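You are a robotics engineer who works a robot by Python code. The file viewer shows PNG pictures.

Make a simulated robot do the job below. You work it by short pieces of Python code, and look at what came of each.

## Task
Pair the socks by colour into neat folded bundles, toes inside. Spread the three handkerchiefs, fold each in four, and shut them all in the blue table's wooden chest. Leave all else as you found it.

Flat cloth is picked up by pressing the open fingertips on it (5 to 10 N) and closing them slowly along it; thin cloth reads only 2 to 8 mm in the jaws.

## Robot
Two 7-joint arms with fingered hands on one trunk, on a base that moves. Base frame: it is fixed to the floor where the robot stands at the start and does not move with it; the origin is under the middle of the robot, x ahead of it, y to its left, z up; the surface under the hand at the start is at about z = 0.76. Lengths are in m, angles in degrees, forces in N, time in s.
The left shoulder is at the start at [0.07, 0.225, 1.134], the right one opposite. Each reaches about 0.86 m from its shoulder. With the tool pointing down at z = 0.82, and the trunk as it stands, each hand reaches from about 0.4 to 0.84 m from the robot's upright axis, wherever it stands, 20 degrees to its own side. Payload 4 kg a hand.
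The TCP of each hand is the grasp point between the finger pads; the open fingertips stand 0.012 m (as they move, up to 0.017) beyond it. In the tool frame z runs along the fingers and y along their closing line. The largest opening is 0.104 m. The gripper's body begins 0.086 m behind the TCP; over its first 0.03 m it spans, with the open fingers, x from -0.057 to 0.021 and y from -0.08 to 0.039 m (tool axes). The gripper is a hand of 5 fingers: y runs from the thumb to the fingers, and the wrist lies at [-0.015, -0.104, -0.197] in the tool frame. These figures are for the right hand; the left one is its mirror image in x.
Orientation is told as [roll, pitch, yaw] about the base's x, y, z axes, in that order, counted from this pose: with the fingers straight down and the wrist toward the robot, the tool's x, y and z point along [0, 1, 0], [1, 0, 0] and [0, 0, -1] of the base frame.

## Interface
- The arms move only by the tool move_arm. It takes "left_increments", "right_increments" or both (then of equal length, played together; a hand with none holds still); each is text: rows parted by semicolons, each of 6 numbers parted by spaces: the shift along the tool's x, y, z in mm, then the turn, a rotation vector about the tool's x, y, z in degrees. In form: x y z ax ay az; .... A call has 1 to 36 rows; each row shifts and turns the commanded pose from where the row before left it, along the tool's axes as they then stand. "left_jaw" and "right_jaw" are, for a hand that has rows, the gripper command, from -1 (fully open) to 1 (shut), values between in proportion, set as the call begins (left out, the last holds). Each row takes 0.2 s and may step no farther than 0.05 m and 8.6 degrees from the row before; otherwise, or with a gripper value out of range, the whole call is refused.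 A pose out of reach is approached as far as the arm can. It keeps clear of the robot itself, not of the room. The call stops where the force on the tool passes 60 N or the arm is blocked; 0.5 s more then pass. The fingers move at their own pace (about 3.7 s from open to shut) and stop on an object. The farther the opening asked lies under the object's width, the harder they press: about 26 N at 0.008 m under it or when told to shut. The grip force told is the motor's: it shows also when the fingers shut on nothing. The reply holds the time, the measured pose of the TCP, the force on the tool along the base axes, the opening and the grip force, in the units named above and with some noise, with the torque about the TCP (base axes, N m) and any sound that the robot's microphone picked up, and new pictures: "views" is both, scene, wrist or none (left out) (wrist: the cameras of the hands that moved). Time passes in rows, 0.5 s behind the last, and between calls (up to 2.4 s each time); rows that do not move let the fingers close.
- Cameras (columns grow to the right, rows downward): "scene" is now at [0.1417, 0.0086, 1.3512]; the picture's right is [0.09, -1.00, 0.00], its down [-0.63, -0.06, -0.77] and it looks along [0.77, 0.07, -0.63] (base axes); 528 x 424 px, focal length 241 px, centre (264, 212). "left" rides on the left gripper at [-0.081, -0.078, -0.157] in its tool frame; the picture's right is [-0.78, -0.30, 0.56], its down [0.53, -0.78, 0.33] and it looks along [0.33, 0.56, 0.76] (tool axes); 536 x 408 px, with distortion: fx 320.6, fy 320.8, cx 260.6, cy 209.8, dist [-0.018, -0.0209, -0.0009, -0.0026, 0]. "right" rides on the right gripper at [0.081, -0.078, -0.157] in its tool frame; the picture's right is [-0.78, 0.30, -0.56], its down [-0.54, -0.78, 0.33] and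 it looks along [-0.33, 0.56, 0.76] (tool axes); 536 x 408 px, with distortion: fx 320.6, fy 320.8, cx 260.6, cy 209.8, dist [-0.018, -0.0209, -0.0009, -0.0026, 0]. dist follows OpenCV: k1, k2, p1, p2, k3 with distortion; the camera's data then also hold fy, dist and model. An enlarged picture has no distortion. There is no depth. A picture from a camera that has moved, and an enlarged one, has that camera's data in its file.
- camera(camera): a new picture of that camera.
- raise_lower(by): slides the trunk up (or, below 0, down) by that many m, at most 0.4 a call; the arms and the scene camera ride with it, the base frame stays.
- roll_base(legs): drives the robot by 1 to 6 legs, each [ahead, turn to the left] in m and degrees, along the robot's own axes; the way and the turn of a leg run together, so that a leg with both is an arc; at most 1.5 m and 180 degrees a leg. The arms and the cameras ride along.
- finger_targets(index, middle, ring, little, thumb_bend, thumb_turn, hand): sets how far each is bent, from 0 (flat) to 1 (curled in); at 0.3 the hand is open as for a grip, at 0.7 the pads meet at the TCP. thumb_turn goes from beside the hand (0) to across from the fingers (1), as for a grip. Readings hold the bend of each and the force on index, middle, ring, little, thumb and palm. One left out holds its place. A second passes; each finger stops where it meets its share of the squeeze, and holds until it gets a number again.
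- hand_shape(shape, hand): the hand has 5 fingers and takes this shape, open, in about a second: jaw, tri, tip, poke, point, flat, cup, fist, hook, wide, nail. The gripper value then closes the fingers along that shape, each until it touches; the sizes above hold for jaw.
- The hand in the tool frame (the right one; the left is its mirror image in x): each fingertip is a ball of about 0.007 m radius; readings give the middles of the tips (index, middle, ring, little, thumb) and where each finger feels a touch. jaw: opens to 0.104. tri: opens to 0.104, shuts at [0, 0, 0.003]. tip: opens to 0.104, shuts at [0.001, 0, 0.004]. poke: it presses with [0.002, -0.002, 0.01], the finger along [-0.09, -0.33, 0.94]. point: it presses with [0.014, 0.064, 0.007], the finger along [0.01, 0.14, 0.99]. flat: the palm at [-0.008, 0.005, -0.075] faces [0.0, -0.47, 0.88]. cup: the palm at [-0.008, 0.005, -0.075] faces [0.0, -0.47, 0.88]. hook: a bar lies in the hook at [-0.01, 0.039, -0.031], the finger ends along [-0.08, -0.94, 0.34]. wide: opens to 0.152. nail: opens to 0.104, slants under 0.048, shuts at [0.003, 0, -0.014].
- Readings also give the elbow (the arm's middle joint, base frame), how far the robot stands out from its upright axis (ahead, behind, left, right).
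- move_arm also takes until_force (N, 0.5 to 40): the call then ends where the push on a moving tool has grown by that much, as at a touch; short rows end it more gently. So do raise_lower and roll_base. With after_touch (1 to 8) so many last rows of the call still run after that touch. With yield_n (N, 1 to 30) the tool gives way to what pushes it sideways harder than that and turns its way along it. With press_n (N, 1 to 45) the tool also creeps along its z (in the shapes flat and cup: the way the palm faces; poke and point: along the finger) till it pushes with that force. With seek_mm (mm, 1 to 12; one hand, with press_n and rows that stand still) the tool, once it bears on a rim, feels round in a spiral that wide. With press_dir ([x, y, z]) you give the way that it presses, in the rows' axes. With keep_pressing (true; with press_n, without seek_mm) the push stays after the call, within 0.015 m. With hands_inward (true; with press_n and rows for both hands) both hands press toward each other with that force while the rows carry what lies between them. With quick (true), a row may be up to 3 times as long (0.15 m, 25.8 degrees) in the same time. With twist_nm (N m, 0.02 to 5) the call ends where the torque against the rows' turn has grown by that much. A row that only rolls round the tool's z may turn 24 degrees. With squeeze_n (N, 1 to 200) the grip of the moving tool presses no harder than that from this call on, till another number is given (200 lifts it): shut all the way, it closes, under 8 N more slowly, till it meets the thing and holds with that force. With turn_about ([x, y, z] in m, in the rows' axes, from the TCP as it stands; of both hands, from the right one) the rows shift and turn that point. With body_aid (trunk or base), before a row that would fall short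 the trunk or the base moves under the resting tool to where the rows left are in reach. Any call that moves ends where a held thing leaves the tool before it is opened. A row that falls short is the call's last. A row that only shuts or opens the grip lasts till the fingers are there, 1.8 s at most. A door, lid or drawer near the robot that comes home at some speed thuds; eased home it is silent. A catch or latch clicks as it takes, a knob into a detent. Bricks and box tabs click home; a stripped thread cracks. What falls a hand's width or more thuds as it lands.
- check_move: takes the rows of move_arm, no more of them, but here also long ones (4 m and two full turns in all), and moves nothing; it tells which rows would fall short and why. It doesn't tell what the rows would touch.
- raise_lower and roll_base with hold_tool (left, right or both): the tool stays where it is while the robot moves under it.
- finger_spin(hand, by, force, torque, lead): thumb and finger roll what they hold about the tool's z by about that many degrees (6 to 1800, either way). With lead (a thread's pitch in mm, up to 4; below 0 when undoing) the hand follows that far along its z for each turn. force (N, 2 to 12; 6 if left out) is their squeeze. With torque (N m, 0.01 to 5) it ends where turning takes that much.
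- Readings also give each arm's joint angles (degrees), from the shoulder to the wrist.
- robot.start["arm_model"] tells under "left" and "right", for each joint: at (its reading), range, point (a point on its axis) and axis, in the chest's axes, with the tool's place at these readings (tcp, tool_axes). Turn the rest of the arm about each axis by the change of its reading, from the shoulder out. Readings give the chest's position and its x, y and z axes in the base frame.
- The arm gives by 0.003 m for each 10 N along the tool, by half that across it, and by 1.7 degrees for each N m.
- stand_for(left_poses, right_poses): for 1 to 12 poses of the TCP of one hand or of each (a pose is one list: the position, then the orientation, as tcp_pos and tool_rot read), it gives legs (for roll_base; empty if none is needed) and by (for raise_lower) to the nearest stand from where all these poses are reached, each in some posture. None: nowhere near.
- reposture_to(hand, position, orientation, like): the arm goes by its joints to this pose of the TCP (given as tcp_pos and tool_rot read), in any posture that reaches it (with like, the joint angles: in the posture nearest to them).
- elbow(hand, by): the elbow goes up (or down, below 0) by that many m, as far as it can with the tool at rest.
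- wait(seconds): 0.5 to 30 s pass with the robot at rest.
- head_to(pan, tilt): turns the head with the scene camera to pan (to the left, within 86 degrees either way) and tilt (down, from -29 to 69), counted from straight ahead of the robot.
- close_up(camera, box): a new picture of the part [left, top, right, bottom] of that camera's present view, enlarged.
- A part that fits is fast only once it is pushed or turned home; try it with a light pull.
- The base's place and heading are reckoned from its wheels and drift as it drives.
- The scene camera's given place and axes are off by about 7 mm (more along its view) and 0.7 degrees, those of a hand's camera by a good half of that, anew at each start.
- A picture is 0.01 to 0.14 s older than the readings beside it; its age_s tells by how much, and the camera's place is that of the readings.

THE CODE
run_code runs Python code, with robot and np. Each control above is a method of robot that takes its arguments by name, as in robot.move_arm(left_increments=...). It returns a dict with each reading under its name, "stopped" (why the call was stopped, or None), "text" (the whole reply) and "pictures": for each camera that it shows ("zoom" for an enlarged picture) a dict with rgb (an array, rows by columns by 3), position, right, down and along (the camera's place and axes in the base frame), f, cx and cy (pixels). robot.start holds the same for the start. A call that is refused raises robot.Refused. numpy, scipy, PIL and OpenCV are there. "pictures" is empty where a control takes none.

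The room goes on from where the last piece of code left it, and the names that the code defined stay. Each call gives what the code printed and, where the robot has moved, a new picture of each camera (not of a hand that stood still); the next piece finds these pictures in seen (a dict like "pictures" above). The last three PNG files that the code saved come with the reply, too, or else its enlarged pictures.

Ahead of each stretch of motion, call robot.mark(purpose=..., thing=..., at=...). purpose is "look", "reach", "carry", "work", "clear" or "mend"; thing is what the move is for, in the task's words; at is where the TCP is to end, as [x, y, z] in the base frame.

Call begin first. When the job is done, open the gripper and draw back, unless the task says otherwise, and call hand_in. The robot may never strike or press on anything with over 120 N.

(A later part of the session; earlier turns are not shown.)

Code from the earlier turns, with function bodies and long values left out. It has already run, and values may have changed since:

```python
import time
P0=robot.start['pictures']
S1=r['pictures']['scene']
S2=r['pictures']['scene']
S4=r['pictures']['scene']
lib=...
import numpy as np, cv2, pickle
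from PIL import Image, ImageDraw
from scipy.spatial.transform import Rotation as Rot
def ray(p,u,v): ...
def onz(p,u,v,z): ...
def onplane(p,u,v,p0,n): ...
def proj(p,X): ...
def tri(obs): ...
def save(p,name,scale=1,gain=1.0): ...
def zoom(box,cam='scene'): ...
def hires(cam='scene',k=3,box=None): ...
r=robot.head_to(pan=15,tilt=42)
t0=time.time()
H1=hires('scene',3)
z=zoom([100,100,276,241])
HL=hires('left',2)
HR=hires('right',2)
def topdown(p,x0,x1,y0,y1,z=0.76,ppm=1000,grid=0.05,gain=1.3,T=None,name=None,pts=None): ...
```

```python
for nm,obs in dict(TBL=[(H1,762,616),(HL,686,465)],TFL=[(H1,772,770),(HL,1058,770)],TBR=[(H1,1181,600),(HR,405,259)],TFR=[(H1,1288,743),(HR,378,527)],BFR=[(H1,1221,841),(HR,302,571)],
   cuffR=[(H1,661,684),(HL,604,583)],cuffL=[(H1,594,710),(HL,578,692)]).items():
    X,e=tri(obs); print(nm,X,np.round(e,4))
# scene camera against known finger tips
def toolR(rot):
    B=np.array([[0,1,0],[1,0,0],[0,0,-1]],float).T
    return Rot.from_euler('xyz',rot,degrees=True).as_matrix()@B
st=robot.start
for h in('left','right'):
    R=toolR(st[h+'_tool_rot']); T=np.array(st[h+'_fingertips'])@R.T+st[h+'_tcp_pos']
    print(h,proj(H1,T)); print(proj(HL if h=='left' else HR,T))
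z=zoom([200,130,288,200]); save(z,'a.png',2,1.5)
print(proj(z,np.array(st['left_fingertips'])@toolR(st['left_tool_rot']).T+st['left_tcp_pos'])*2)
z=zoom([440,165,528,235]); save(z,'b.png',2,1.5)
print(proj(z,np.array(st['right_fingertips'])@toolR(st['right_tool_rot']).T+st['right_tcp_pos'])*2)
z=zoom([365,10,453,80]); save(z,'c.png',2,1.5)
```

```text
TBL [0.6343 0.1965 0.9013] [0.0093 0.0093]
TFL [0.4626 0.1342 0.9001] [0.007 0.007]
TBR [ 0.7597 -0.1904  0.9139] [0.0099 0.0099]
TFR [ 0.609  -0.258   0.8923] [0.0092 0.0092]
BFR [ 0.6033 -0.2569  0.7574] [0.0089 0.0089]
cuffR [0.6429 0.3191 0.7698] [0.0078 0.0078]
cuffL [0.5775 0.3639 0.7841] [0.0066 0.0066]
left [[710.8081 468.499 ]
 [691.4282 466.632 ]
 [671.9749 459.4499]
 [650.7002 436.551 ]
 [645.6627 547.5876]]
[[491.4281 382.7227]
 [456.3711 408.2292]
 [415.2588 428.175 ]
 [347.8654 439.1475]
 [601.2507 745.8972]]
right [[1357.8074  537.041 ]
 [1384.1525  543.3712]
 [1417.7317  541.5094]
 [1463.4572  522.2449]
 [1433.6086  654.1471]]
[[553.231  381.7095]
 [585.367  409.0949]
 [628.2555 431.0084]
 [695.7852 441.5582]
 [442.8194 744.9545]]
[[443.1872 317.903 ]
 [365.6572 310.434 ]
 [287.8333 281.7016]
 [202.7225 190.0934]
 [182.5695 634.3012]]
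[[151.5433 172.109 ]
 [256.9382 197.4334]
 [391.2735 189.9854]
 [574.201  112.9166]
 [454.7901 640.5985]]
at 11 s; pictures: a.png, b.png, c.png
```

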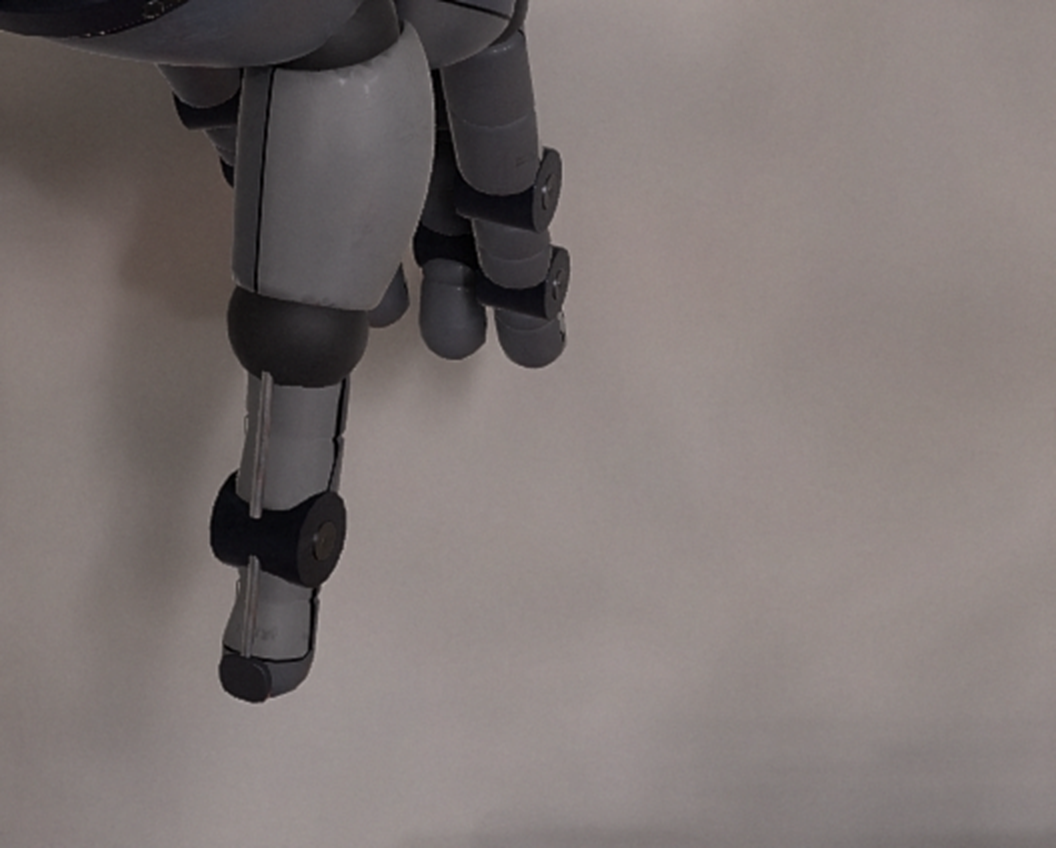

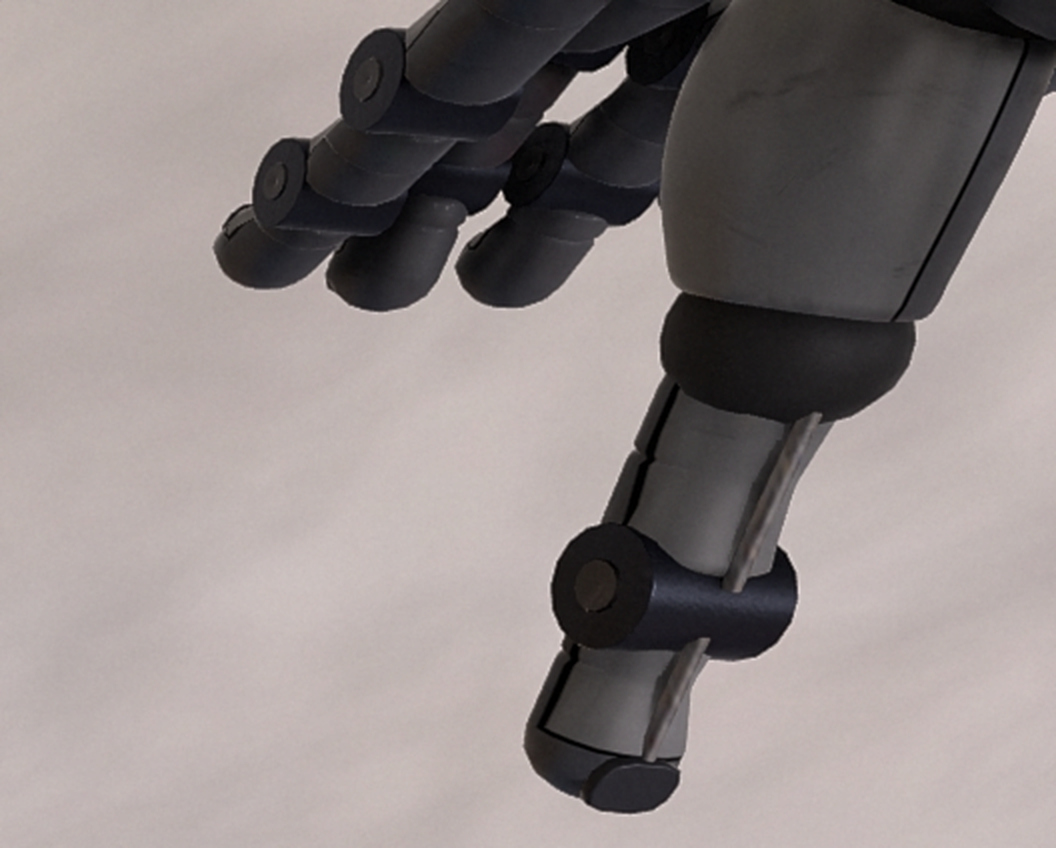

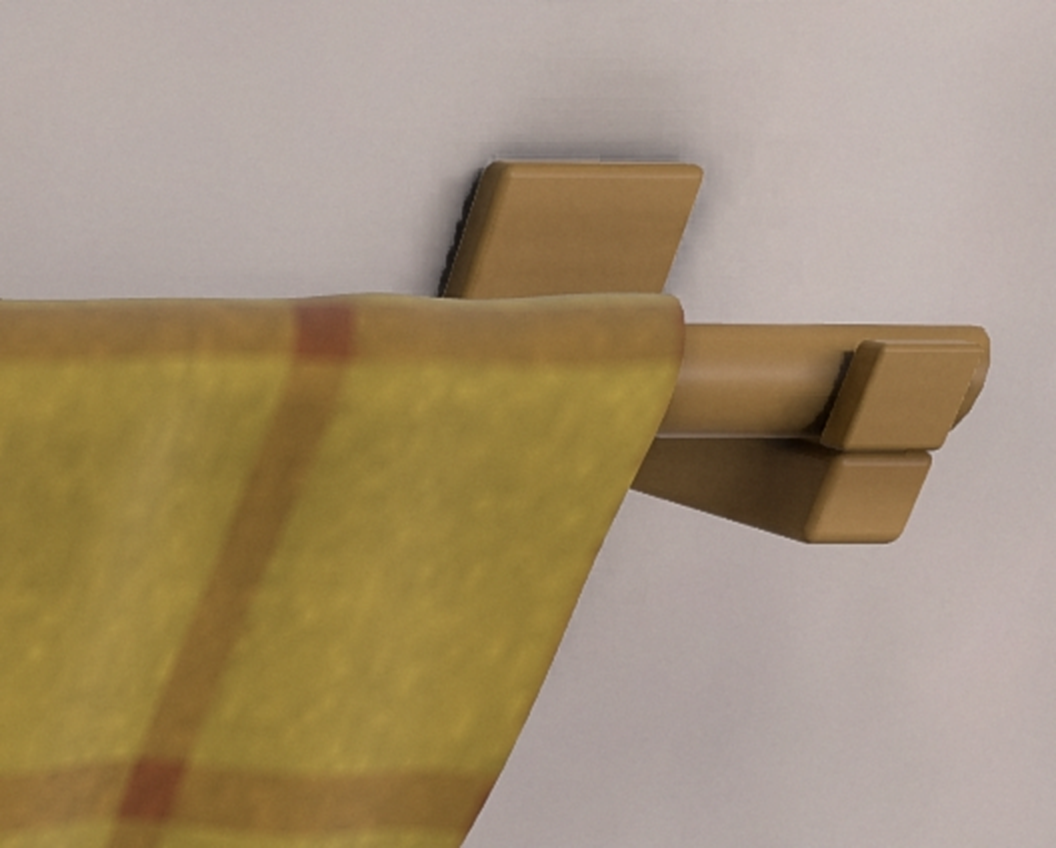

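```python
from scipy.optimize import least_squares
ZL=zoom([200,130,288,200]); ZR=zoom([440,165,528,235])
def tipsW(rd,h):
    return np.array(rd[h+'_fingertips'])@toolR(rd[h+'_tool_rot']).T+rd[h+'_tcp_pos']
zl=zoom([140,140,320,408],'left'); zr=zoom([200,140,380,408],'right')
for zz,h,n in((zl,'left','a.png'),(zr,'right','b.png')):
    im=Image.fromarray(np.clip(zz['rgb']*1.6,0,255).astype(np.uint8)).resize((zz['rgb'].shape[1]*2,zz['rgb'].shape[0]*2),Image.LANCZOS); d=ImageDraw.Draw(im)
    T=tipsW(st,h)
    for X in T:
        u,v=proj(zz,X)*2; rr=0.007/np.linalg.norm(X-zz['position'])*zz['f']*2
        d.ellipse([u-rr,v-rr,u+rr,v+rr],outline=(0,255,0))
    im.save(n)
save(S1,'c.png',3,1.5)
```

```text
at 11 s; pictures: a.png, b.png, c.png
```

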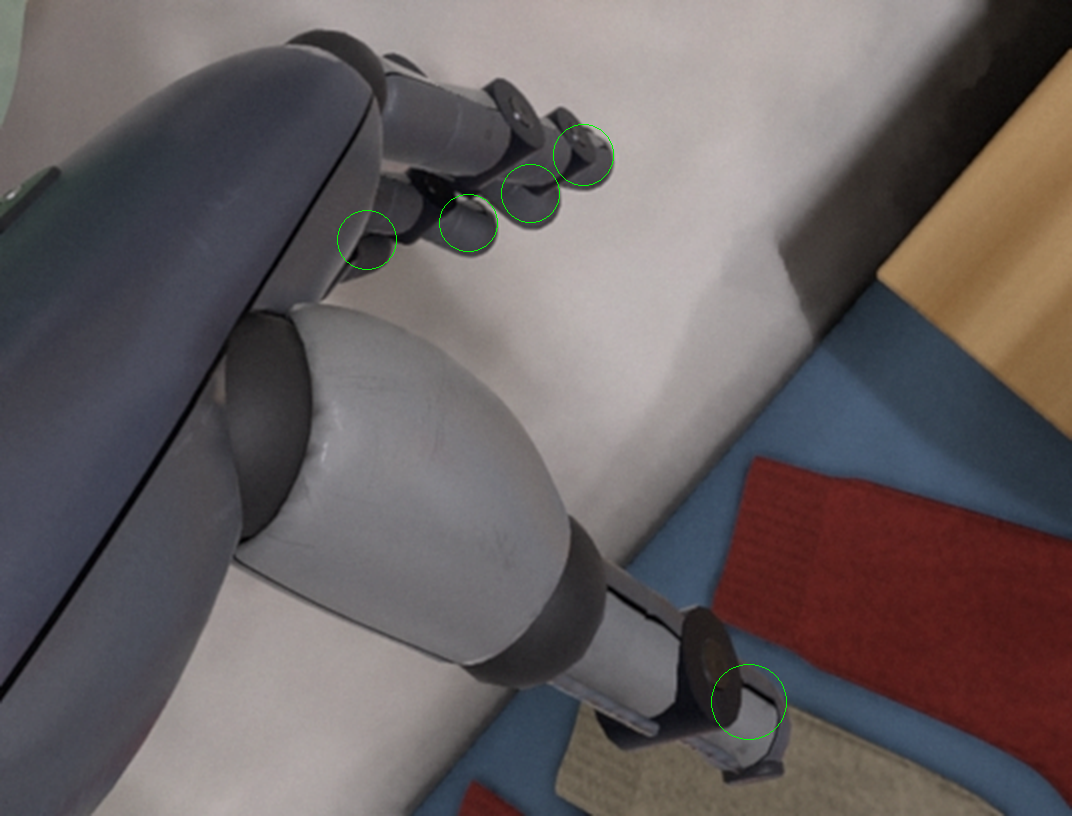

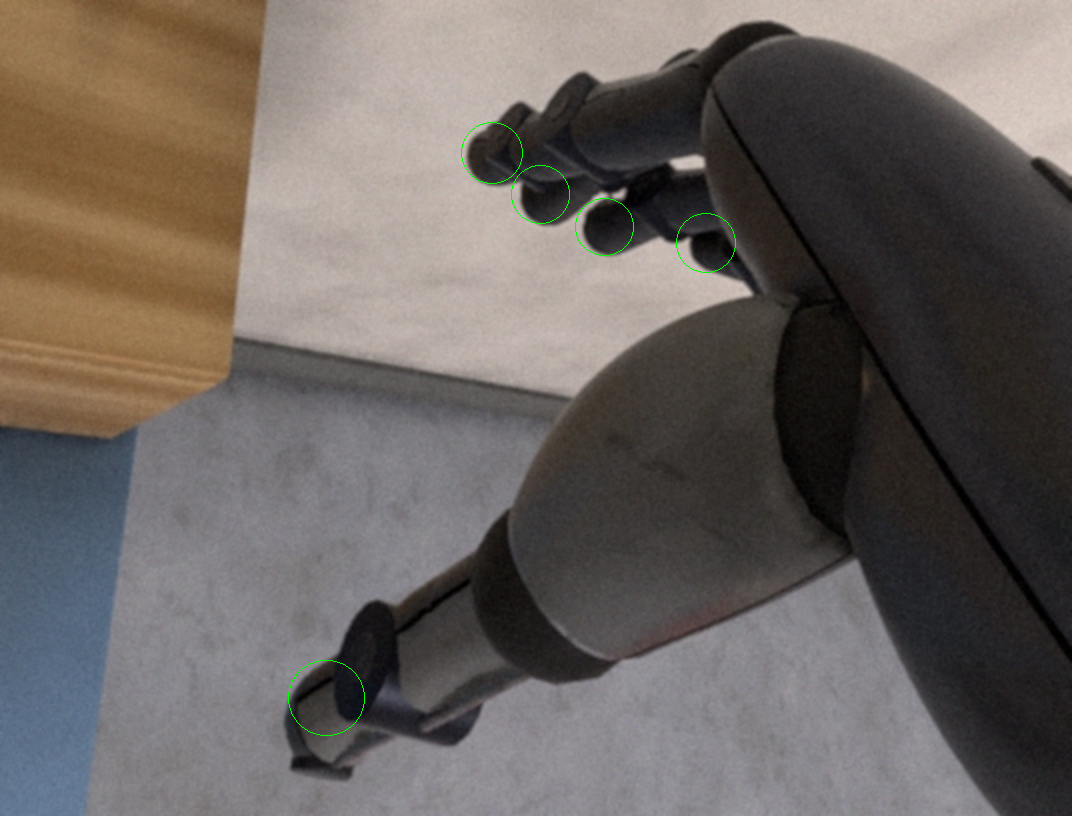

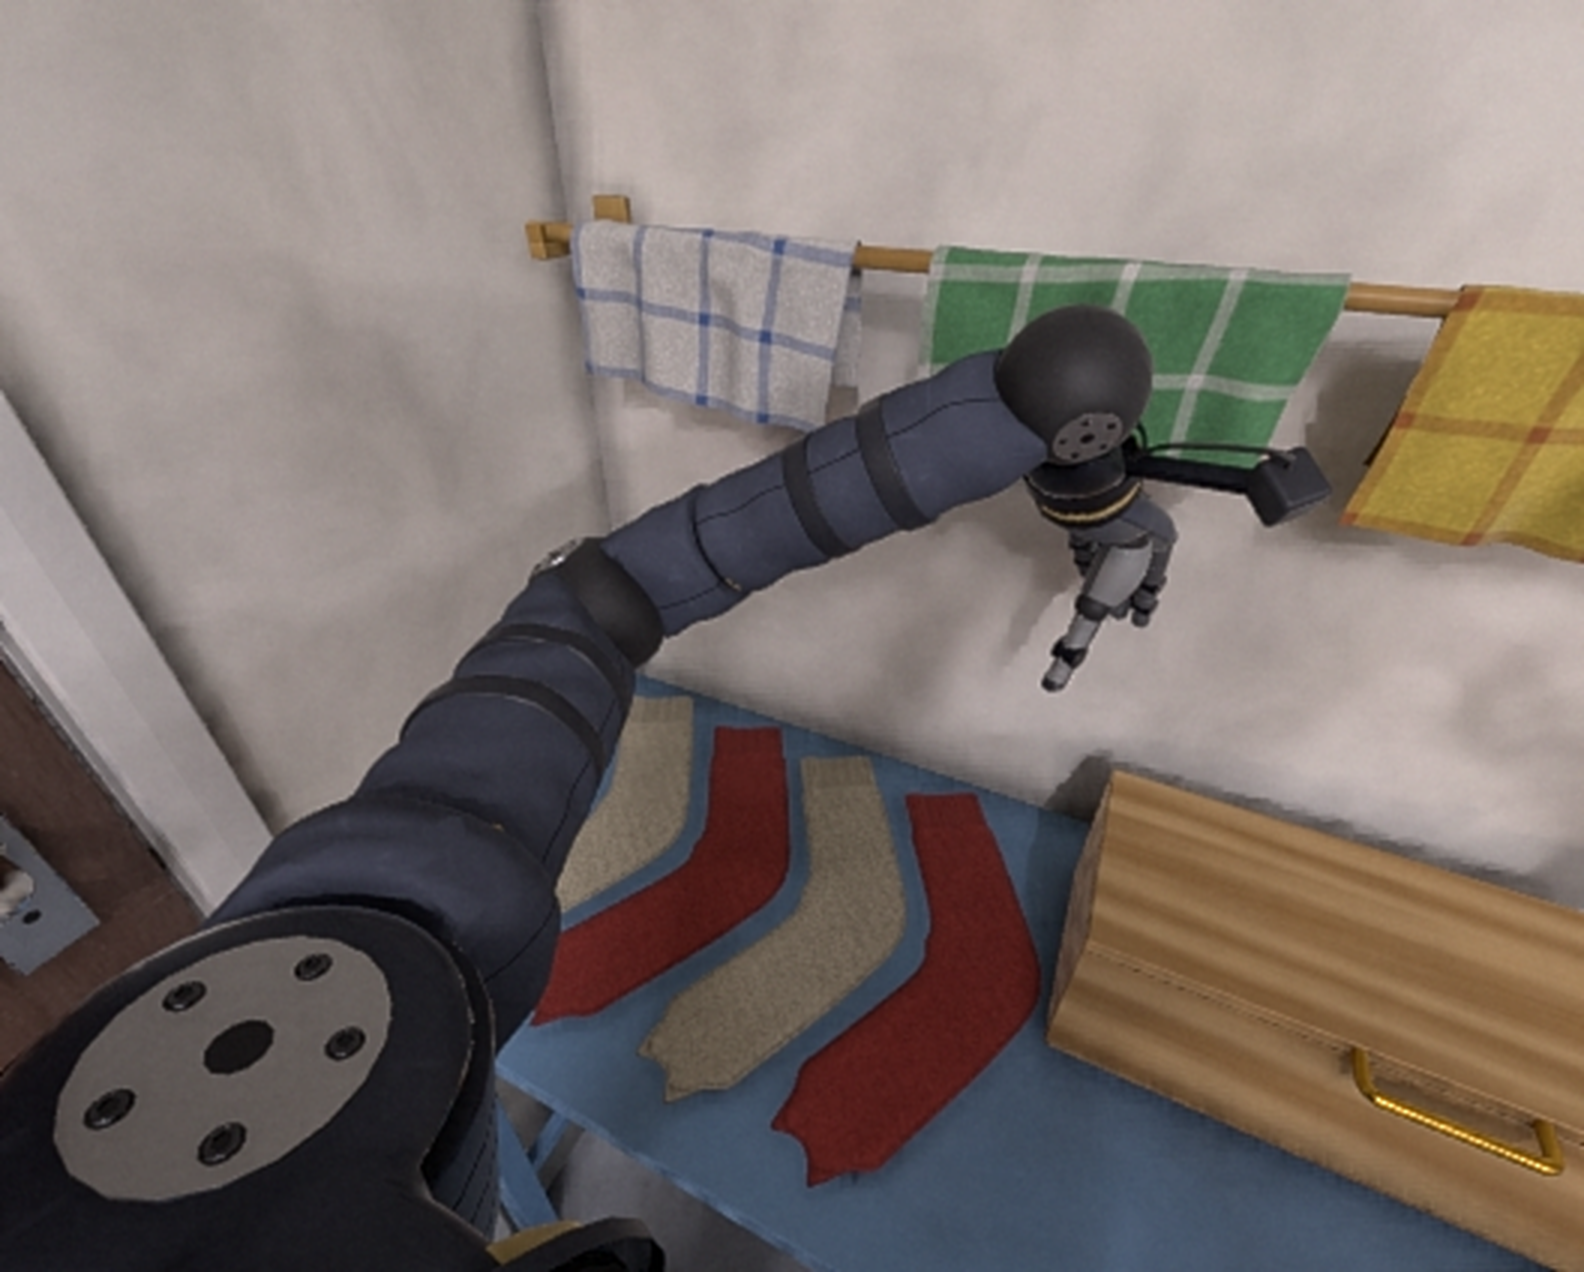

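```python
def corr(p,c):
    """apply mounting correction c=(rotvec rad, shift m) in the camera's own axes"""
    R=np.stack([p['right'],p['down'],p['along']],1)
    U,_,Vt=np.linalg.svd(R); R=U@Vt
    R2=R@Rot.from_rotvec(c[:3]).as_matrix()
    q=dict(p); q['position']=p['position']+R@c[3:6]; q['right'],q['down'],q['along']=R2.T
    return q
sift=cv2.SIFT_create(contrastThreshold=0.01)
def match(pa,pb,Z=0.65,tol=12):
    # warp b into a by rotation + rough depth, then match
    ga=cv2.cvtColor(pa['rgb'],cv2.COLOR_RGB2GRAY); gb=cv2.cvtColor(pb['rgb'],cv2.COLOR_RGB2GRAY)
    s=pa['f']/240.6
    if s>1.5: ga=cv2.GaussianBlur(ga,(0,0),s*0.45)
    Hh,W=ga.shape; uu,vv=np.meshgrid(np.arange(W)+.5,np.arange(Hh)+.5)
    D=pa['along']+((uu-pa['cx'])/pa['f'])[...,None]*pa['right']+((vv-pa['cy'])/pa['f'])[...,None]*pa['down']
    D/=np.linalg.norm(D,axis=-1,keepdims=True)
    q=proj(pb,pa['position']+D*Z).astype(np.float32)
    wb=cv2.remap(gb,q[...,0]-.5,q[...,1]-.5,cv2.INTER_CUBIC)
    ok=((q[...,0]>5)&(q[...,0]<gb.shape[1]-5)&(q[...,1]>5)&(q[...,1]<gb.shape[0]-5)).astype(np.uint8)
    ok=cv2.erode(ok,np.ones((41,41),np.uint8))
    cl=cv2.createCLAHE(2,(4,4)); ga=cl.apply(ga); wb=cl.apply(wb)
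    p0=cv2.goodFeaturesToTrack(ga,150,0.03,25,mask=ok,blockSize=9)
    p1,s1,e=cv2.calcOpticalFlowPyrLK(ga,wb,p0,None,winSize=(31,31),maxLevel=3)
    p2,s2,e2=cv2.calcOpticalFlowPyrLK(wb,ga,p1,None,winSize=(31,31),maxLevel=3)
    g=(s1[:,0]>0)&(s2[:,0]>0)&(np.linalg.norm(p2-p0,axis=-1)[:,0]<0.3)&(e[:,0]<12)
    out=[]
    for a,b in zip(p0[g,0],p1[g,0]):
        qq=[cv2.getRectSubPix(q[...,i].copy(),(1,1),(float(b[0]),float(b[1])))[0,0] for i in(0,1)]
        out.append([(pa,a[0]+.5,a[1]+.5),(pb,qq[0],qq[1])])
    return out
M=match(H1,S1)+match(H1,S4)+match(H1,P0['scene'])
print(len(M))
for p in (H1,S1,S4,P0['scene'],ZL,ZR): p['cam']='scene'
for p in (HL,zl): p['cam']='left'
for p in (HR,zr): p['cam']='right'
man=dict(TBL=[(H1,762,616),(HL,686,465)],TFL=[(H1,772,769),(HL,1058,770)],TBR=[(H1,1181,600),(HR,405,259)],TFR=[(H1,1288,743),(HR,378,527)],BFR=[(H1,1221,841),(HR,302,571)],
   cuffR=[(H1,661,684),(HL,604,583)])
TL=tipsW(st,'left'); TR=tipsW(st,'right')
known=[(ZL,531/2,333/2,TL[0]),(ZL,453/2,326/2,TL[1]),(ZR,262/2,245/2,TR[0]),(ZR,378/2,263/2,TR[1]),(ZR,506/2,261/2,TR[2]),
       (zl,584/2,159/2,TL[0]),(zl,532/2,198/2,TL[1]),(zl,469/2,226/2,TL[2]),(zr,494/2,155/2,TR[0]),(zr,546/2,196/2,TR[1]),(zr,609/2,226/2,TR[2])]
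def fit(M,man,known,extra=None):
    def res(x):
        C=dict(scene=x[:6],left=x[6:12],right=x[12:18]); cache={}
        def cp(p):
            if id(p) not in cache: cache[id(p)]=corr(p,C[p['cam']])
            return cache[id(p)]
        r=list(x[:3]/np.radians(.6))+list(x[3:6]/np.array([.006,.006,.009]))
        for k in(6,12): r+=list(x[k:k+3]/np.radians(.3))+list(x[k+3:k+6]/.003)
        for obs in M:
            (o1,d1),(o2,d2)=[ray(cp(p),u,v) for p,u,v in obs]
            b=o2-o1; n=np.cross(b,d1); n/=np.linalg.norm(n)
            r.append(n@d2/0.002)
        Xs={}
        for k,obs in man.items():
            X,e=tri([(cp(p),u,v) for p,u,v in obs]); Xs[k]=X
            for p,u,v in obs: r+=list((proj(cp(p),X)-[u,v])/p['f']/0.002)
        for p,u,v,X in known:
            q=cp(p); r+=list((proj(q,X)-[u,v])/p['f']*np.linalg.norm(X-q['position'])/0.001)
        if extra: r+=extra(Xs,cp)
        res.X=Xs
        return np.array(r)
    s=least_squares(res,np.zeros(18),loss='soft_l1',x_scale=0.005)
    rr=res(s.x); return s,res.X,rr
def extra(X,cp):
    z=np.array([X[k][2] for k in('TBL','TFL','TBR','TFR')]); r=list((z-z.mean())/0.001)
    r+=list((X['TFR'][:2]-X['BFR'][:2])/0.0015)
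    r+=list((X['TBL']-X['TFL']-X['TBR']+X['TFR'])[:2]/0.001)
    r.append(np.dot(X['TBL']-X['TFL'],X['TFR']-X['TFL'])/0.4/0.001)
    r.append((X['cuffR'][2]-X['BFR'][2]-0.004)/0.003)
    return r
s,X,rr=fit(M,man,known,extra)
print(np.degrees(s.x.reshape(3,6)[:,:3]),s.x.reshape(3,6)[:,3:]*1000); print(X); print(np.round(rr[-60:],1)); print(np.median(abs(rr[18:18+len(M)])))
CAL=dict(scene=s.x[:6],left=s.x[6:12],right=s.x[12:18])
```

```text
125
[[ 0.0943 -0.4859 -1.2551]
 [-0.0254  0.0322 -0.2385]
 [ 0.0064  0.1971 -0.1792]] [[-9.9759 -2.9092  0.9678]
 [-0.3121 -1.3259  1.2745]
 [-1.7286  0.275  -1.0117]]
{'TBL': array([0.6321, 0.2037, 0.9053]), 'TFL': array([0.4631, 0.14  , 0.9048]), 'TBR': array([ 0.777 , -0.184 ,  0.9043]), 'TFR': array([ 0.6083, -0.2472,  0.9032]), 'BFR': array([ 0.6038, -0.2477,  0.7688]), 'cuffR': array([0.6468, 0.3302, 0.7611])}
[ 0.1 -0.3  0.2  0.1 -0.5 -0.   0.7 -0.7 -0.1  0.   0.2 -0.2  0.1  0.1
 -0.1 -0.3 -0.4 -0.2  0.4  0.5 -0.3 -0.2  0.2  0.3  0.2  0.1 -0.3  0.2
  0.1 -0.4  0.2 -0.8  0.5 -0.5 -1.5  1.7  0.6  1.2  0.   0.1 -0.3 -0.
 -0.2  0.4  0.5 -0.6 -0.5 -0.6 -0.3  0.1  0.9  0.4 -0.1 -1.2  3.   0.3
  0.3  0.4 -0.3 -3.9]
0.2504922126608805
at 11 s; pictures: none, as the robot has not moved
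```

```python
def C(p,cam=None): 
    q=corr(p,CAL[cam or p['cam']]); q['cam']=cam or p['cam']; return q
h1=C(H1); s1=C(S1); s4=C(S4); s2=C(S2,'scene'); hl=C(HL)
pts={nm:onz(h1,u,v,0.76) for nm,(u,v) in dict(FR=(1372,1088),FL=(80,1200),Fm=(700,1147),BL=(234,694),Bmid=(740,671),Rmid=(1226,836),cFLb=(773,868),cFRb=(1221,841)).items()}
for k,v in pts.items(): print(k,v)
for a,b in(('FR','FL'),('Bmid','BL'),('cFRb','cFLb')):
    d=pts[b]-pts[a]; print(np.degrees(np.arctan2(-d[0],d[1])),np.linalg.norm(d))
d=pts['Rmid']-pts['FR']; print(np.degrees(np.arctan2(d[1],d[0])))
print(onz(s1,497/3,1061/3,.76))
TH=np.radians(20.0)
def Rz(a): return Rot.from_euler('z',a).as_matrix()
RT=Rz(TH)
def w2t(X): return np.asarray(X,float)@RT
def t2w(X): return np.asarray(X,float)@RT.T
for k,v in {**pts,**X}.items(): print(k,w2t(v))
# yellow / green features seen from two head poses and the left hand
print('green corner', [ (w2t(x),e) for x,e in [tri([(hl,257,58),(s1,1262/3,468/3)])]])
print('yellow BL', [ (w2t(x),e) for x,e in [tri([(h1,851,343),(s1,1340/3,522/3),(s4,17/2,257/2)])]])
print('rail end', [ (w2t(x),e) for x,e in [tri([(h1,1302,164),(s4,288/2,48/2)])]])
topdown(h1,0.2,0.8,-0.5,0.65,T=t2w,name='c.png',ppm=1300);
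```

```text
FR [ 0.4207 -0.3279  0.76  ]
FL [0.1098 0.4993 0.76  ]
Fm [0.2498 0.1254 0.76  ]
BL [0.4964 0.7768 0.76  ]
Bmid [0.6936 0.2524 0.76  ]
Rmid [ 0.6179 -0.2576  0.76  ]
cFLb [0.4643 0.1405 0.76  ]
cFRb [ 0.6107 -0.2523  0.76  ]
20.60076093842823 0.8837842133354961
20.604334362635477 0.560246352481091
20.439397302378868 0.4191816325279283
19.632626611508083
[0.1398 0.4276 0.76  ]
FR [ 0.2832 -0.4521  0.76  ]
FL [0.2739 0.4317 0.76  ]
Fm [0.2777 0.0324 0.76  ]
BL [0.7321 0.5602 0.76  ]
Bmid [ 0.7381 -0.0001  0.76  ]
Rmid [ 0.4925 -0.4534  0.76  ]
cFLb [ 0.4844 -0.0268  0.76  ]
cFRb [ 0.4876 -0.4459  0.76  ]
TBL [ 0.6637 -0.0248  0.9053]
TFL [ 0.483  -0.0269  0.9048]
TBR [ 0.6672 -0.4387  0.9043]
TFR [ 0.4871 -0.4404  0.9032]
BFR [ 0.4827 -0.4392  0.7688]
cuffR [0.7207 0.0891 0.7611]
green corner [(array([ 0.6048, -0.0353,  1.198 ]), [0.007366918047485791, 0.007366918047485785])]
yellow BL [(array([ 0.619 , -0.0874,  1.1761]), [0.0004871082211617153, 0.0007804160072124098, 0.0003246864148860032])]
rail end [(array([ 0.5887, -0.3256,  1.2804]), [0.00024958508806211655, 0.00024958508806203664])]
at 11 s; pictures: c.png
```

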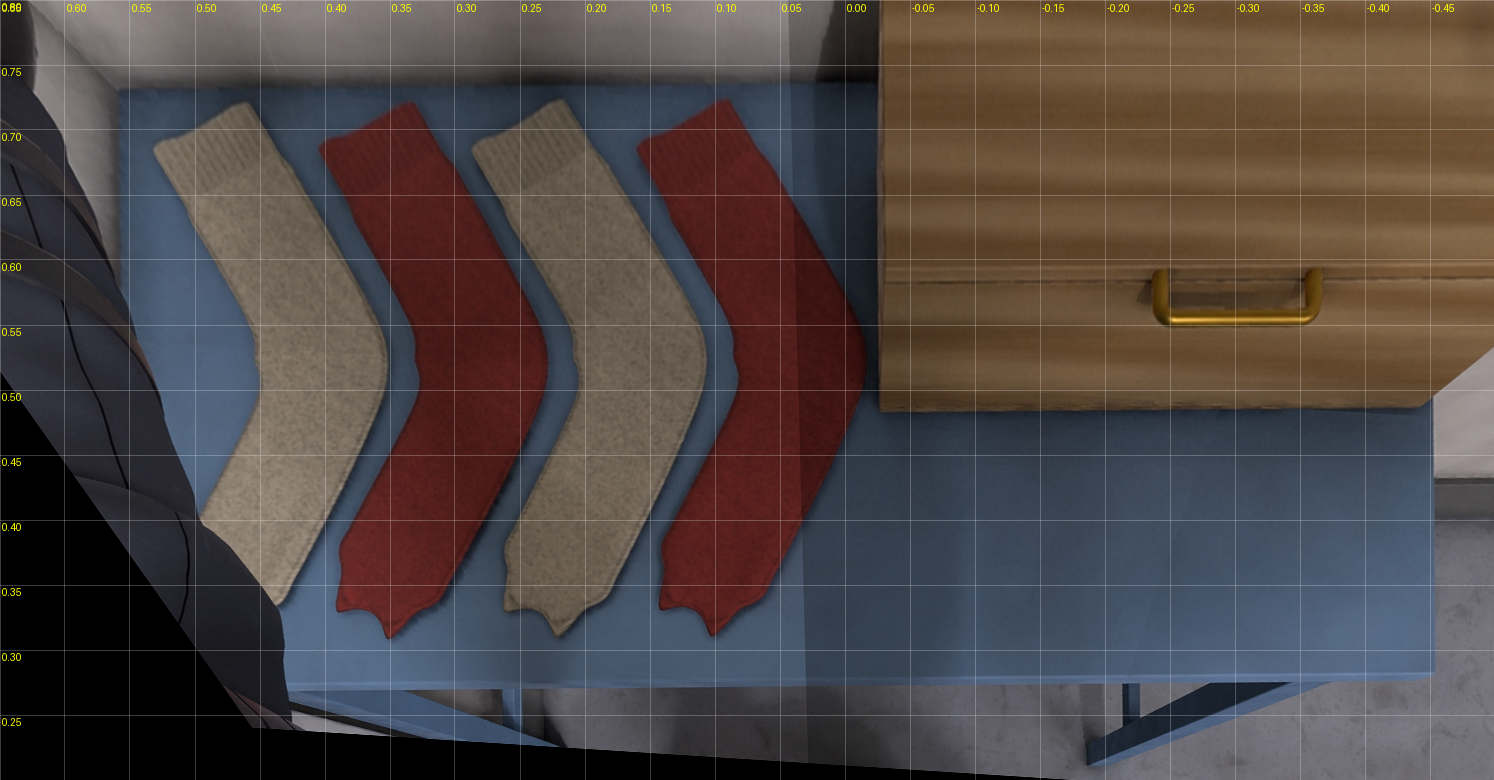

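```python
TH=np.radians(20.5); RT=Rz(TH)
for k,v in {**pts,**X}.items(): print(k,w2t(v))
nA=t2w([1,0,0]); nB=t2w([0,1,0])
def wallview(p,a,b0,b1,z0,z1,ppm=1300,name='a.png',grid=0.05,gain=1.3):
    W=int((b1-b0)*ppm); Hh=int((z1-z0)*ppm)
    uu,vv=np.meshgrid(np.arange(W),np.arange(Hh))
    Xx=t2w(np.stack([np.full(uu.shape,a),b1-uu/ppm,z1-vv/ppm],-1))
    q=proj(p,Xx).astype(np.float32)-.5
    img=np.clip(cv2.remap(p['rgb'],q[...,0],q[...,1],cv2.INTER_CUBIC)*gain,0,255).astype(np.uint8)
    im=Image.fromarray(img); d=ImageDraw.Draw(im,'RGBA')
    for x in np.arange(np.ceil(z0/grid),z1/grid+1e-6)*grid:
        v=(z1-x)*ppm; d.line([0,v,W,v],fill=(255,255,255,60)); d.text((2,v+1),'%.2f'%x,fill=(0,0,0,255))
    for y in np.arange(np.ceil(b0/grid),b1/grid+1e-6)*grid:
        u=(b1-y)*ppm; d.line([u,0,u,Hh],fill=(255,255,255,60)); d.text((u+2,2),'%.2f'%y,fill=(0,0,0,255))
    if name: im.save(name)
    return np.array(im)
A=np.vstack([wallview(p,0.61,-0.42,0.65,1.1,1.38,name=None) for p in (h1,s1,s4)]); save(A,'a.png')
# wall corner & door
for (u,v) in((535/3,5/3),(612/3,530/3)): print('corner',w2t(onplane(s1,u,v,t2w([0.745,0,0]),nA)))
print('handle', [(w2t(x),e) for x,e in [tri([(s1,31/3,916/3),(s2,441/2,565/2)])]])
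print('frame', [w2t(onplane(s2,u/2,v/2,t2w([0,0.58,0]),nB)) for u,v in((535,400),(483,400),(340,583),(440,555))])
r=robot.check_move(left_increments="0 -200 100 0 0 0; 100 0 100 0 0 40")
print(r)
```

```text
FR [ 0.2792 -0.4545  0.76  ]
FL [0.2777 0.4293 0.76  ]
Fm [0.2779 0.03   0.76  ]
BL [0.737  0.5537 0.76  ]
Bmid [ 0.738  -0.0065  0.76  ]
Rmid [ 0.4885 -0.4577  0.76  ]
cFLb [ 0.4841 -0.031   0.76  ]
cFRb [ 0.4837 -0.4502  0.76  ]
TBL [ 0.6634 -0.0306  0.9053]
TFL [ 0.4828 -0.0311  0.9048]
TBR [ 0.6634 -0.4445  0.9043]
TFR [ 0.4832 -0.4446  0.9032]
BFR [ 0.4788 -0.4434  0.7688]
cuffR [0.7215 0.0828 0.7611]
corner [0.745  0.5621 1.4428]
corner [0.745  0.5605 0.9661]
handle [(array([0.165 , 0.496 , 1.0097]), [0.0001449331295876753, 0.00014493312958743996])]
frame [array([0.3137, 0.58  , 1.1522]), array([0.2462, 0.58  , 1.1623]), array([0.0574, 0.58  , 0.9497]), array([0.1816, 0.58  , 0.9525])]
{'stopped': None, 'text': 'left hand would fall short: row 1, 2 (row 1: joint 4 at its end (1 is at the shoulder); short by 0.045 m and 0.0 degrees; another posture of the arm reaches the last pose; with body_aid the robot looks for a place from which the rows are in reach)\nleft fingertips at the last pose, as now bent (base frame): [[0.406, 0.285, 0.859], [0.418, 0.298, 0.858], [0.429, 0.31, 0.862], [0.437, 0.324, 0.881], [0.32, 0.365, 0.86]]', 'left hand would fall short': 'row 1, 2 (row 1: joint 4 at its end (1 is at the shoulder); short by 0.045 m and 0.0 degrees; another posture of the arm reaches the last pose; with body_aid the robot looks for a place from which the rows are in reach)', 'left fingertips at the last pose, as now bent (base frame)': [[0.406, 0.285, 0.859], [0.418, 0.298, 0.858], [0.429, 0.31, 0.862], [0.437, 0.324, 0.881], [0.32, 0.365, 0.86]], 'pictures':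 {}}
at 11 s; pictures: scene, a.png
```

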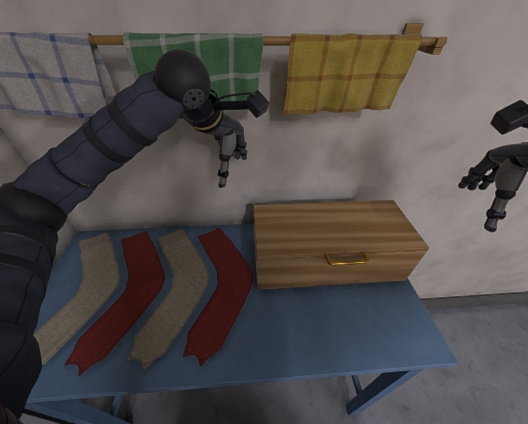

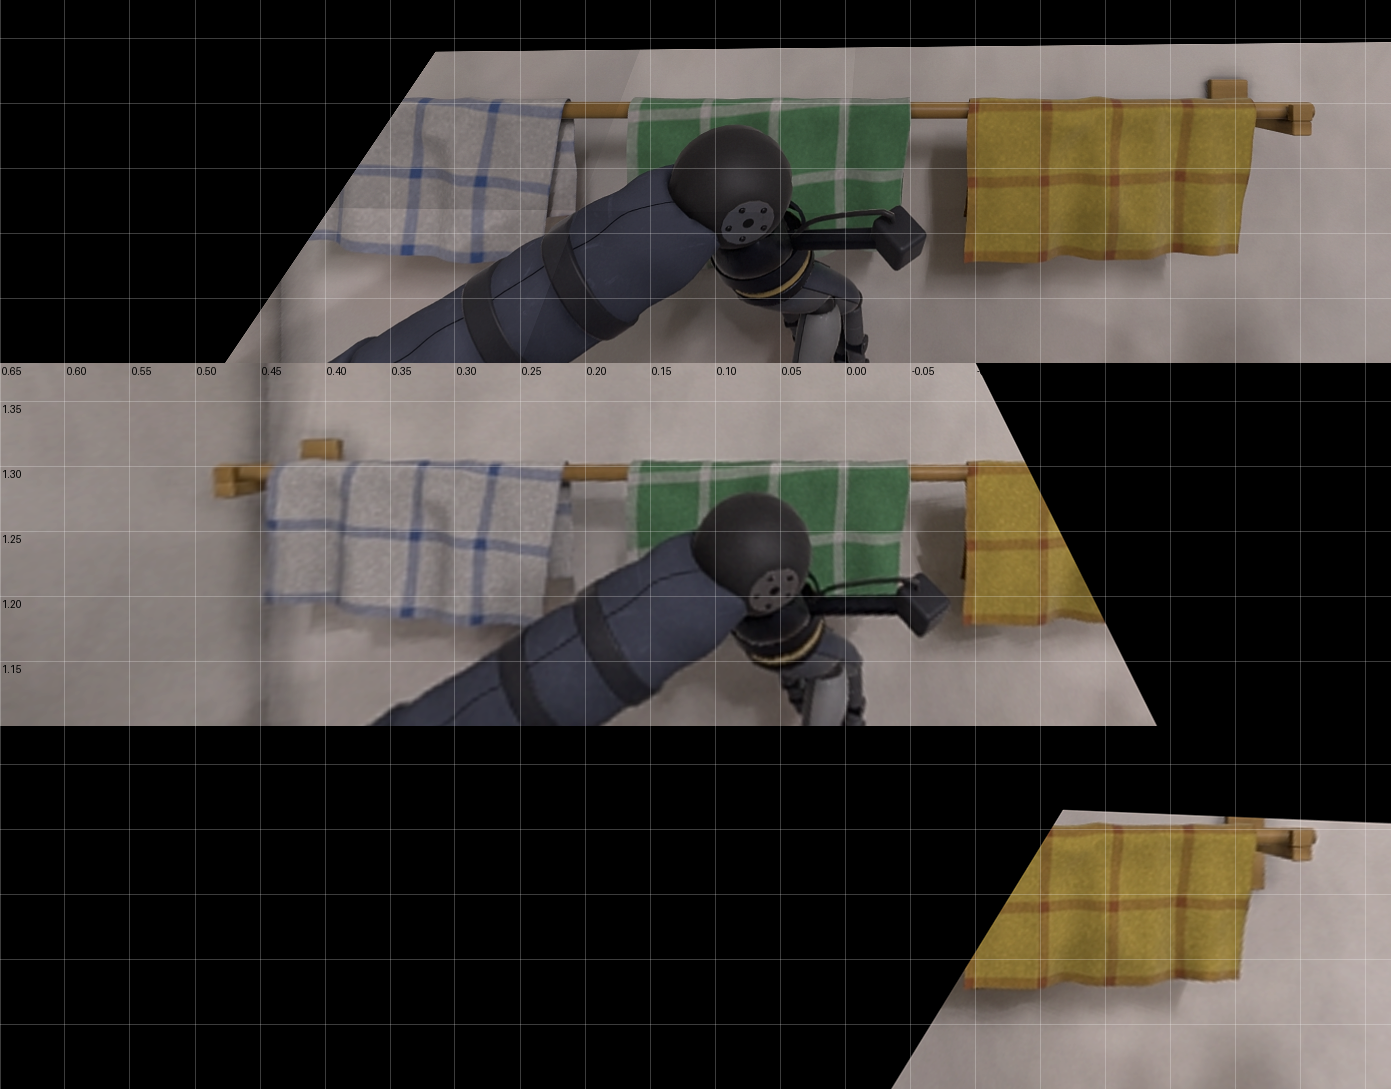

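```python
lib2=r'''
AM=robot.start['arm_model']
BTOOL=np.array([[0,1,0],[1,0,0],[0,0,-1]],float).T
def orth(R):
    U,_,V=np.linalg.svd(R); return U@V
def rod(ax,an):
    x,y,z=ax; K=np.array([[0,-z,y],[z,0,-x],[-y,x,0]]); return np.eye(3)+np.sin(an)*K+(1-np.cos(an))*K@K
AMD={h:dict(at=np.radians(AM[h]['at']),rng=np.radians(AM[h]['range']),pt=np.array(AM[h]['point']),ax=np.array(AM[h]['axis'])/np.linalg.norm(AM[h]['axis'],axis=1,keepdims=True),tcp=np.array(AM[h]['tcp']),R=orth(np.array(AM[h]['tool_axes']).T)) for h in('left','right')}
def fk(h,q,ch):
    m=AMD[h]; R=ch[1].copy(); t=ch[0].copy(); P=[];A=[]
    for i in range(7):
        P.append(R@m['pt'][i]+t); A.append(R@m['ax'][i])
        Ri=rod(m['ax'][i],q[i]-m['at'][i]); t=t+R@(m['pt'][i]-Ri@m['pt'][i]); R=R@Ri
    return R@m['tcp']+t,R@m['R'],np.array(P),np.array(A)
def ik(h,q,ch,p,R,it=30):
    q=q.copy(); rng=AMD[h]['rng']
    for k in range(it):
        p0,R0,P,A=fk(h,q,ch)
        e=np.r_[p-p0,0.3*Rot.from_matrix(R@R0.T).as_rotvec()]
        if np.linalg.norm(e)<2e-4: break
        J=np.vstack([np.cross(A,p0-P).T,0.3*A.T]); w=np.ones(7)
        for _ in range(3):
            Jw=J*w; dq=w*(Jw.T@np.linalg.solve(Jw@Jw.T+1e-4*np.eye(6),e))
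            bad=((q+dq<rng[:,0]+.03)&(dq<0))|((q+dq>rng[:,1]-.03)&(dq>0))
            if not (bad&(w>0.1)).any(): break
            w[bad]=0.02
        s=max(1,np.abs(dq).max()/0.2); q=np.clip(q+dq/s,rng[:,0]+.02,rng[:,1]-.02)
    return q,np.linalg.norm(e)
def chest(rd):   # in the table frame
    return (w2t(rd['chest position']),RT.T@orth(np.array(rd['chest axes']).T))
def stand(a,b,psi,z=1.134): return (np.array([a,b,z]),Rz(np.radians(psi)))
def pose(h,rd=None):
    rd=rd or ST
    return w2t(rd[h+'_tcp_pos']),RT.T@toolR(rd[h+'_tool_rot'])
def ori(yaw=0,pitch=0,roll=0):
    """table frame; pitch>0 swings the fingers from down toward the heading; roll>0 swings them to the left (about the closing line)"""
    return Rz(np.radians(yaw))@Rot.from_euler('y',-pitch,degrees=True).as_matrix()@Rot.from_euler('x',roll,degrees=True).as_matrix()@BTOOL
def unori(R):
    y,p,r=Rot.from_matrix(R@BTOOL.T).as_euler('ZYX',degrees=True); return np.round([y,-p,r],1)
def boxd(P,lo,hi):
    d=np.maximum(np.array(lo)-P,P-np.array(hi)); return np.linalg.norm(np.maximum(d,0),axis=-1)+np.minimum(d.max(-1),0)
OBS=dict(wall=([0.742,-3,0],[1,3,3]),lwall=([-2,0.56,0],[1,1,3]),frame=([0.23,0.535,0],[0.32,1,3]),handle=([0.03,0.485,0.98],[0.2,0.6,1.04]),
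  table=([0.278,-0.455,0.72],[0.74,0.556,0.76]),chest=([0.483,-0.446,0.76],[0.665,-0.03,0.905]),chandle=([0.45,-0.295,0.89],[0.49,-0.18,0.905]),rail=([0.59,-0.37,1.27],[0.74,0.49,1.31]),hank=([0.59,-0.32,1.17],[0.64,0.45,1.3]))
def spheres(h,q,ch,opening=0.06):
    p,R,P,A=fk(h,q,ch); S=[];N=[]
    for t in np.linspace(0,1,7): S.append(np.r_[P[1]*(1-t)+P[3]*t,0.052]); N.append('upper')
    for t in np.linspace(0,1,8): S.append(np.r_[P[3]*(1-t)+P[5]*t,0.048-0.008*t]); N.append('fore')
    sx=1 if h=='right' else -1; o=opening/2+0.007
    for x,y,z,rr,n in((0.081,-0.078,-0.165,0.03,'cam'),(0.04,-0.085,-0.17,0.015,'cam'),(-0.015,-0.07,-0.15,0.036,'wrist'),(-0.017,-0.04,-0.115,0.036,'palm'),(0,0.015,-0.09,0.024,'palm'),(-0.034,0.015,-0.09,0.024,'palm'),(0,-0.045,-0.07,0.024,'thumb'),(0,-o/2-0.022,-0.03,0.012,'thumb'),
        (0.008,0.03+o/3,-0.05,0.013,'fing'),(-0.045,0.03+o/3,-0.05,0.013,'fing'),(0.006,o,0.003,0.007,'tip'),(-0.028,o,0,0.007,'tip'),(-0.043,o,-0.017,0.007,'tip'),(0,-o,0.002,0.007,'tip')):
        S.append(np.r_[p+R@[sx*x,y,z],rr]); N.append(n)
    return np.array(S),N
def clearance(h,q,ch,opening=0.06,skip=()):
    S,N=spheres(h,q,ch,opening); out={}
    for k,(lo,hi) in OBS.items():
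        if k in skip: continue
        d=boxd(S[:,:3],lo,hi)-S[:,3]
        if k=='table': d=np.where(np.array(N)=='tip',1,d)
        i=d.argmin(); out[k]=(d[i],N[i])
    return out
from scipy.interpolate import PchipInterpolator
def path(start,wps,step=0.03,dang=7.0,n=None,ease=True):
    """smooth path through waypoints [(pos,R)], as a list of poses (one a row)"""
    W=[start]+[(np.array(p,float),R) for p,R in wps]
    s=[0]
    for (p0,R0),(p1,R1) in zip(W[:-1],W[1:]):
        s.append(s[-1]+max(np.linalg.norm(p1-p0)/step,np.degrees(Rot.from_matrix(R0.T@R1).magnitude())/dang,1e-3))
    s=np.array(s); Pi=PchipInterpolator(s,np.array([w[0] for w in W]))
    Q=[Rot.from_matrix(w[1]).as_quat() for w in W]
    for i in range(1,len(Q)):
        if Q[i]@Q[i-1]<0: Q[i]=-Q[i]
    Qi=PchipInterpolator(s,np.array(Q))
    if n is None: n=max(1,int(np.ceil(s[-1]+(1 if ease and s[-1]>2 else 0))))
    w=np.ones(n)
    if ease and n>3: w[0]=w[-1]=0.5
    t=np.cumsum(w)/w.sum()*s[-1]
    return [(Pi(x),Rot.from_quat(Qi(x)).as_matrix()) for x in t]
def rows(start,poses):
    out=[]; p0,R0=start
    for p,R in poses:
        out.append(np.r_[R0.T@(p-p0)*1000,np.degrees(Rot.from_matrix(R0.T@R).as_rotvec())]); p0,R0=p,R
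    return np.array(out)
def txt(rw): return '; '.join(' '.join('%.2f'%x for x in r) for r in rw)
def sim(PP,ch=None,q0=None,opening=0.06,skip=(),verbose=True,lim=0.04):
    ch=ch or chest(ST); Qs={}
    for h,poses in PP.items():
        q=np.radians(ST[h+'_joint angles']) if not q0 or h not in q0 else q0[h]; worst={}; emax=0; Qs[h]=[]; bm=-9
        for i,(p,R) in enumerate(poses):
            q,e=ik(h,q,ch,p,R); emax=max(emax,e); Qs[h].append(q); bm=max(bm,fk(h,q,ch)[2][3][1])
            for k,(d,n) in clearance(h,q,ch,opening,skip).items():
                if k not in worst or d<worst[k][0]: worst[k]=(round(float(d),3),n,i)
        if verbose: print(h,'n',len(poses),'err %.4f'%emax,'q',np.degrees(q).round(0),'elbow',fk(h,q,ch)[2][3].round(3),'max b %.3f'%bm,{k:v for k,v in worst.items() if v[0]<lim})
    if len(PP)==2 and verbose:
        best=(9,)
        for i in range(max(len(Qs['left']),len(Qs['right']))):
            Sl,Nl=spheres('left',Qs['left'][min(i,len(Qs['left'])-1)],ch,opening); Sr,Nr=spheres('right',Qs['right'][min(i,len(Qs['right'])-1)],ch,opening)
            D=np.linalg.norm(Sl[:,None,:3]-Sr[None,:,:3],axis=-1)-Sl[:,None,3]-Sr[None,:,3]; j,k=np.unravel_index(D.argmin(),D.shape)
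            if D[j,k]<best[0]: best=(round(D[j,k],3),Nl[j],Nr[k],i)
        print('between arms',best)
    return {h:Qs[h][-1] for h in Qs}
def brief(r,hs=('left','right')):
    print('t',r.get('clock'),'stopped',r['stopped'],{k:v for k,v in r.items() if k not in KEYS0})
    for h in hs:
        p,R=pose(h,r); print(' ',h,p.round(4),unori(R),'F',r[h+'_ft_force'],'w',r[h+'_width'],'g',r[h+'_finger_force'],r[h+'_finger forces'],'elb',w2t(r[h+'_elbow']).round(3),'q',r[h+'_joint angles'])
KEYS0=set(robot.start.keys())
LOG=[]
def upd(r):
    global ST
    ST=r; LOG.append({k:v for k,v in r.items() if k!='pictures'}); return r
def run(PP,quiet=False,**kw):
    args={}
    for h,poses in PP.items(): args[h+'_increments']=txt(rows(pose(h),poses))
    r=upd(robot.move_arm(**args,**kw))
    if not quiet or r['stopped']: brief(r,tuple(PP))
    return r
def plan(L=None,R=None,step=0.03,dang=7.0,n=None,ease=True):
    W={h:w for h,w in(('left',L),('right',R)) if w is not None}
    if n is None: n=max(len(path(pose(h),w,step,dang,None,ease)) for h,w in W.items())
    return {h:path(pose(h),w,step,dang,n,ease) for h,w in W.items()}
def check(PP):
    r=robot.check_move(**{h+'_increments':txt(rows(pose(h),p)) for h,p in PP.items()})
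    print([l for l in r['text'].split('\n') if 'fingertips' not in l])
def mark(purpose,thing,at): robot.mark(purpose=purpose,thing=thing,at=[round(float(x),3) for x in t2w(at)])
def jaw(w): return float(np.clip(1-2*w/0.104,-1,1))
'''
open('lib2.py','w').write(lib2); exec(lib2)
ST=robot.start
for h in('left','right'):
    print(pose(h)[0],unori(pose(h)[1]),fk(h,np.radians(ST[h+'_joint angles']),chest(ST))[0], {k:(round(d,3),n) for k,(d,n) in clearance(h,np.radians(ST[h+'_joint angles']),chest(ST),0.104).items() if d<0.1})
# check sphere model on the picture
im=Image.fromarray(np.clip(h1['rgb']*1.4,0,255).astype(np.uint8)); d=ImageDraw.Draw(im)
for h in('left','right'):
    S,N=spheres(h,np.radians(ST[h+'_joint angles']),chest(ST),0.104)
    for sp in S:
        Xw=t2w(sp[:3]); u,v=proj(h1,Xw); rr_=sp[3]/((Xw-h1['position'])@h1['along'])*h1['f']
        if abs(u)<3000 and rr_>0: d.ellipse([u-rr_,v-rr_,u+rr_,v+rr_],outline=(0,255,0))
im.crop((0,0,1584,900)).save('a.png')
topdown(h1,0.25,0.78,-0.08,0.6,z=0.763,T=t2w,name='c.png',ppm=2000);
```

```text
[0.6099 0.0151 1.062 ] [-20.4  -0.1   0. ] [0.6095 0.0153 1.0617] {'wall': (np.float64(0.055), 'tip'), 'rail': (np.float64(0.034), 'fore'), 'hank': (np.float64(-0.024), 'palm')}
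[ 0.4423 -0.4217  1.0785] [-20.7  -0.2   0.1] [ 0.442  -0.4217  1.0786] {}
at 11 s; pictures: a.png, c.png
```

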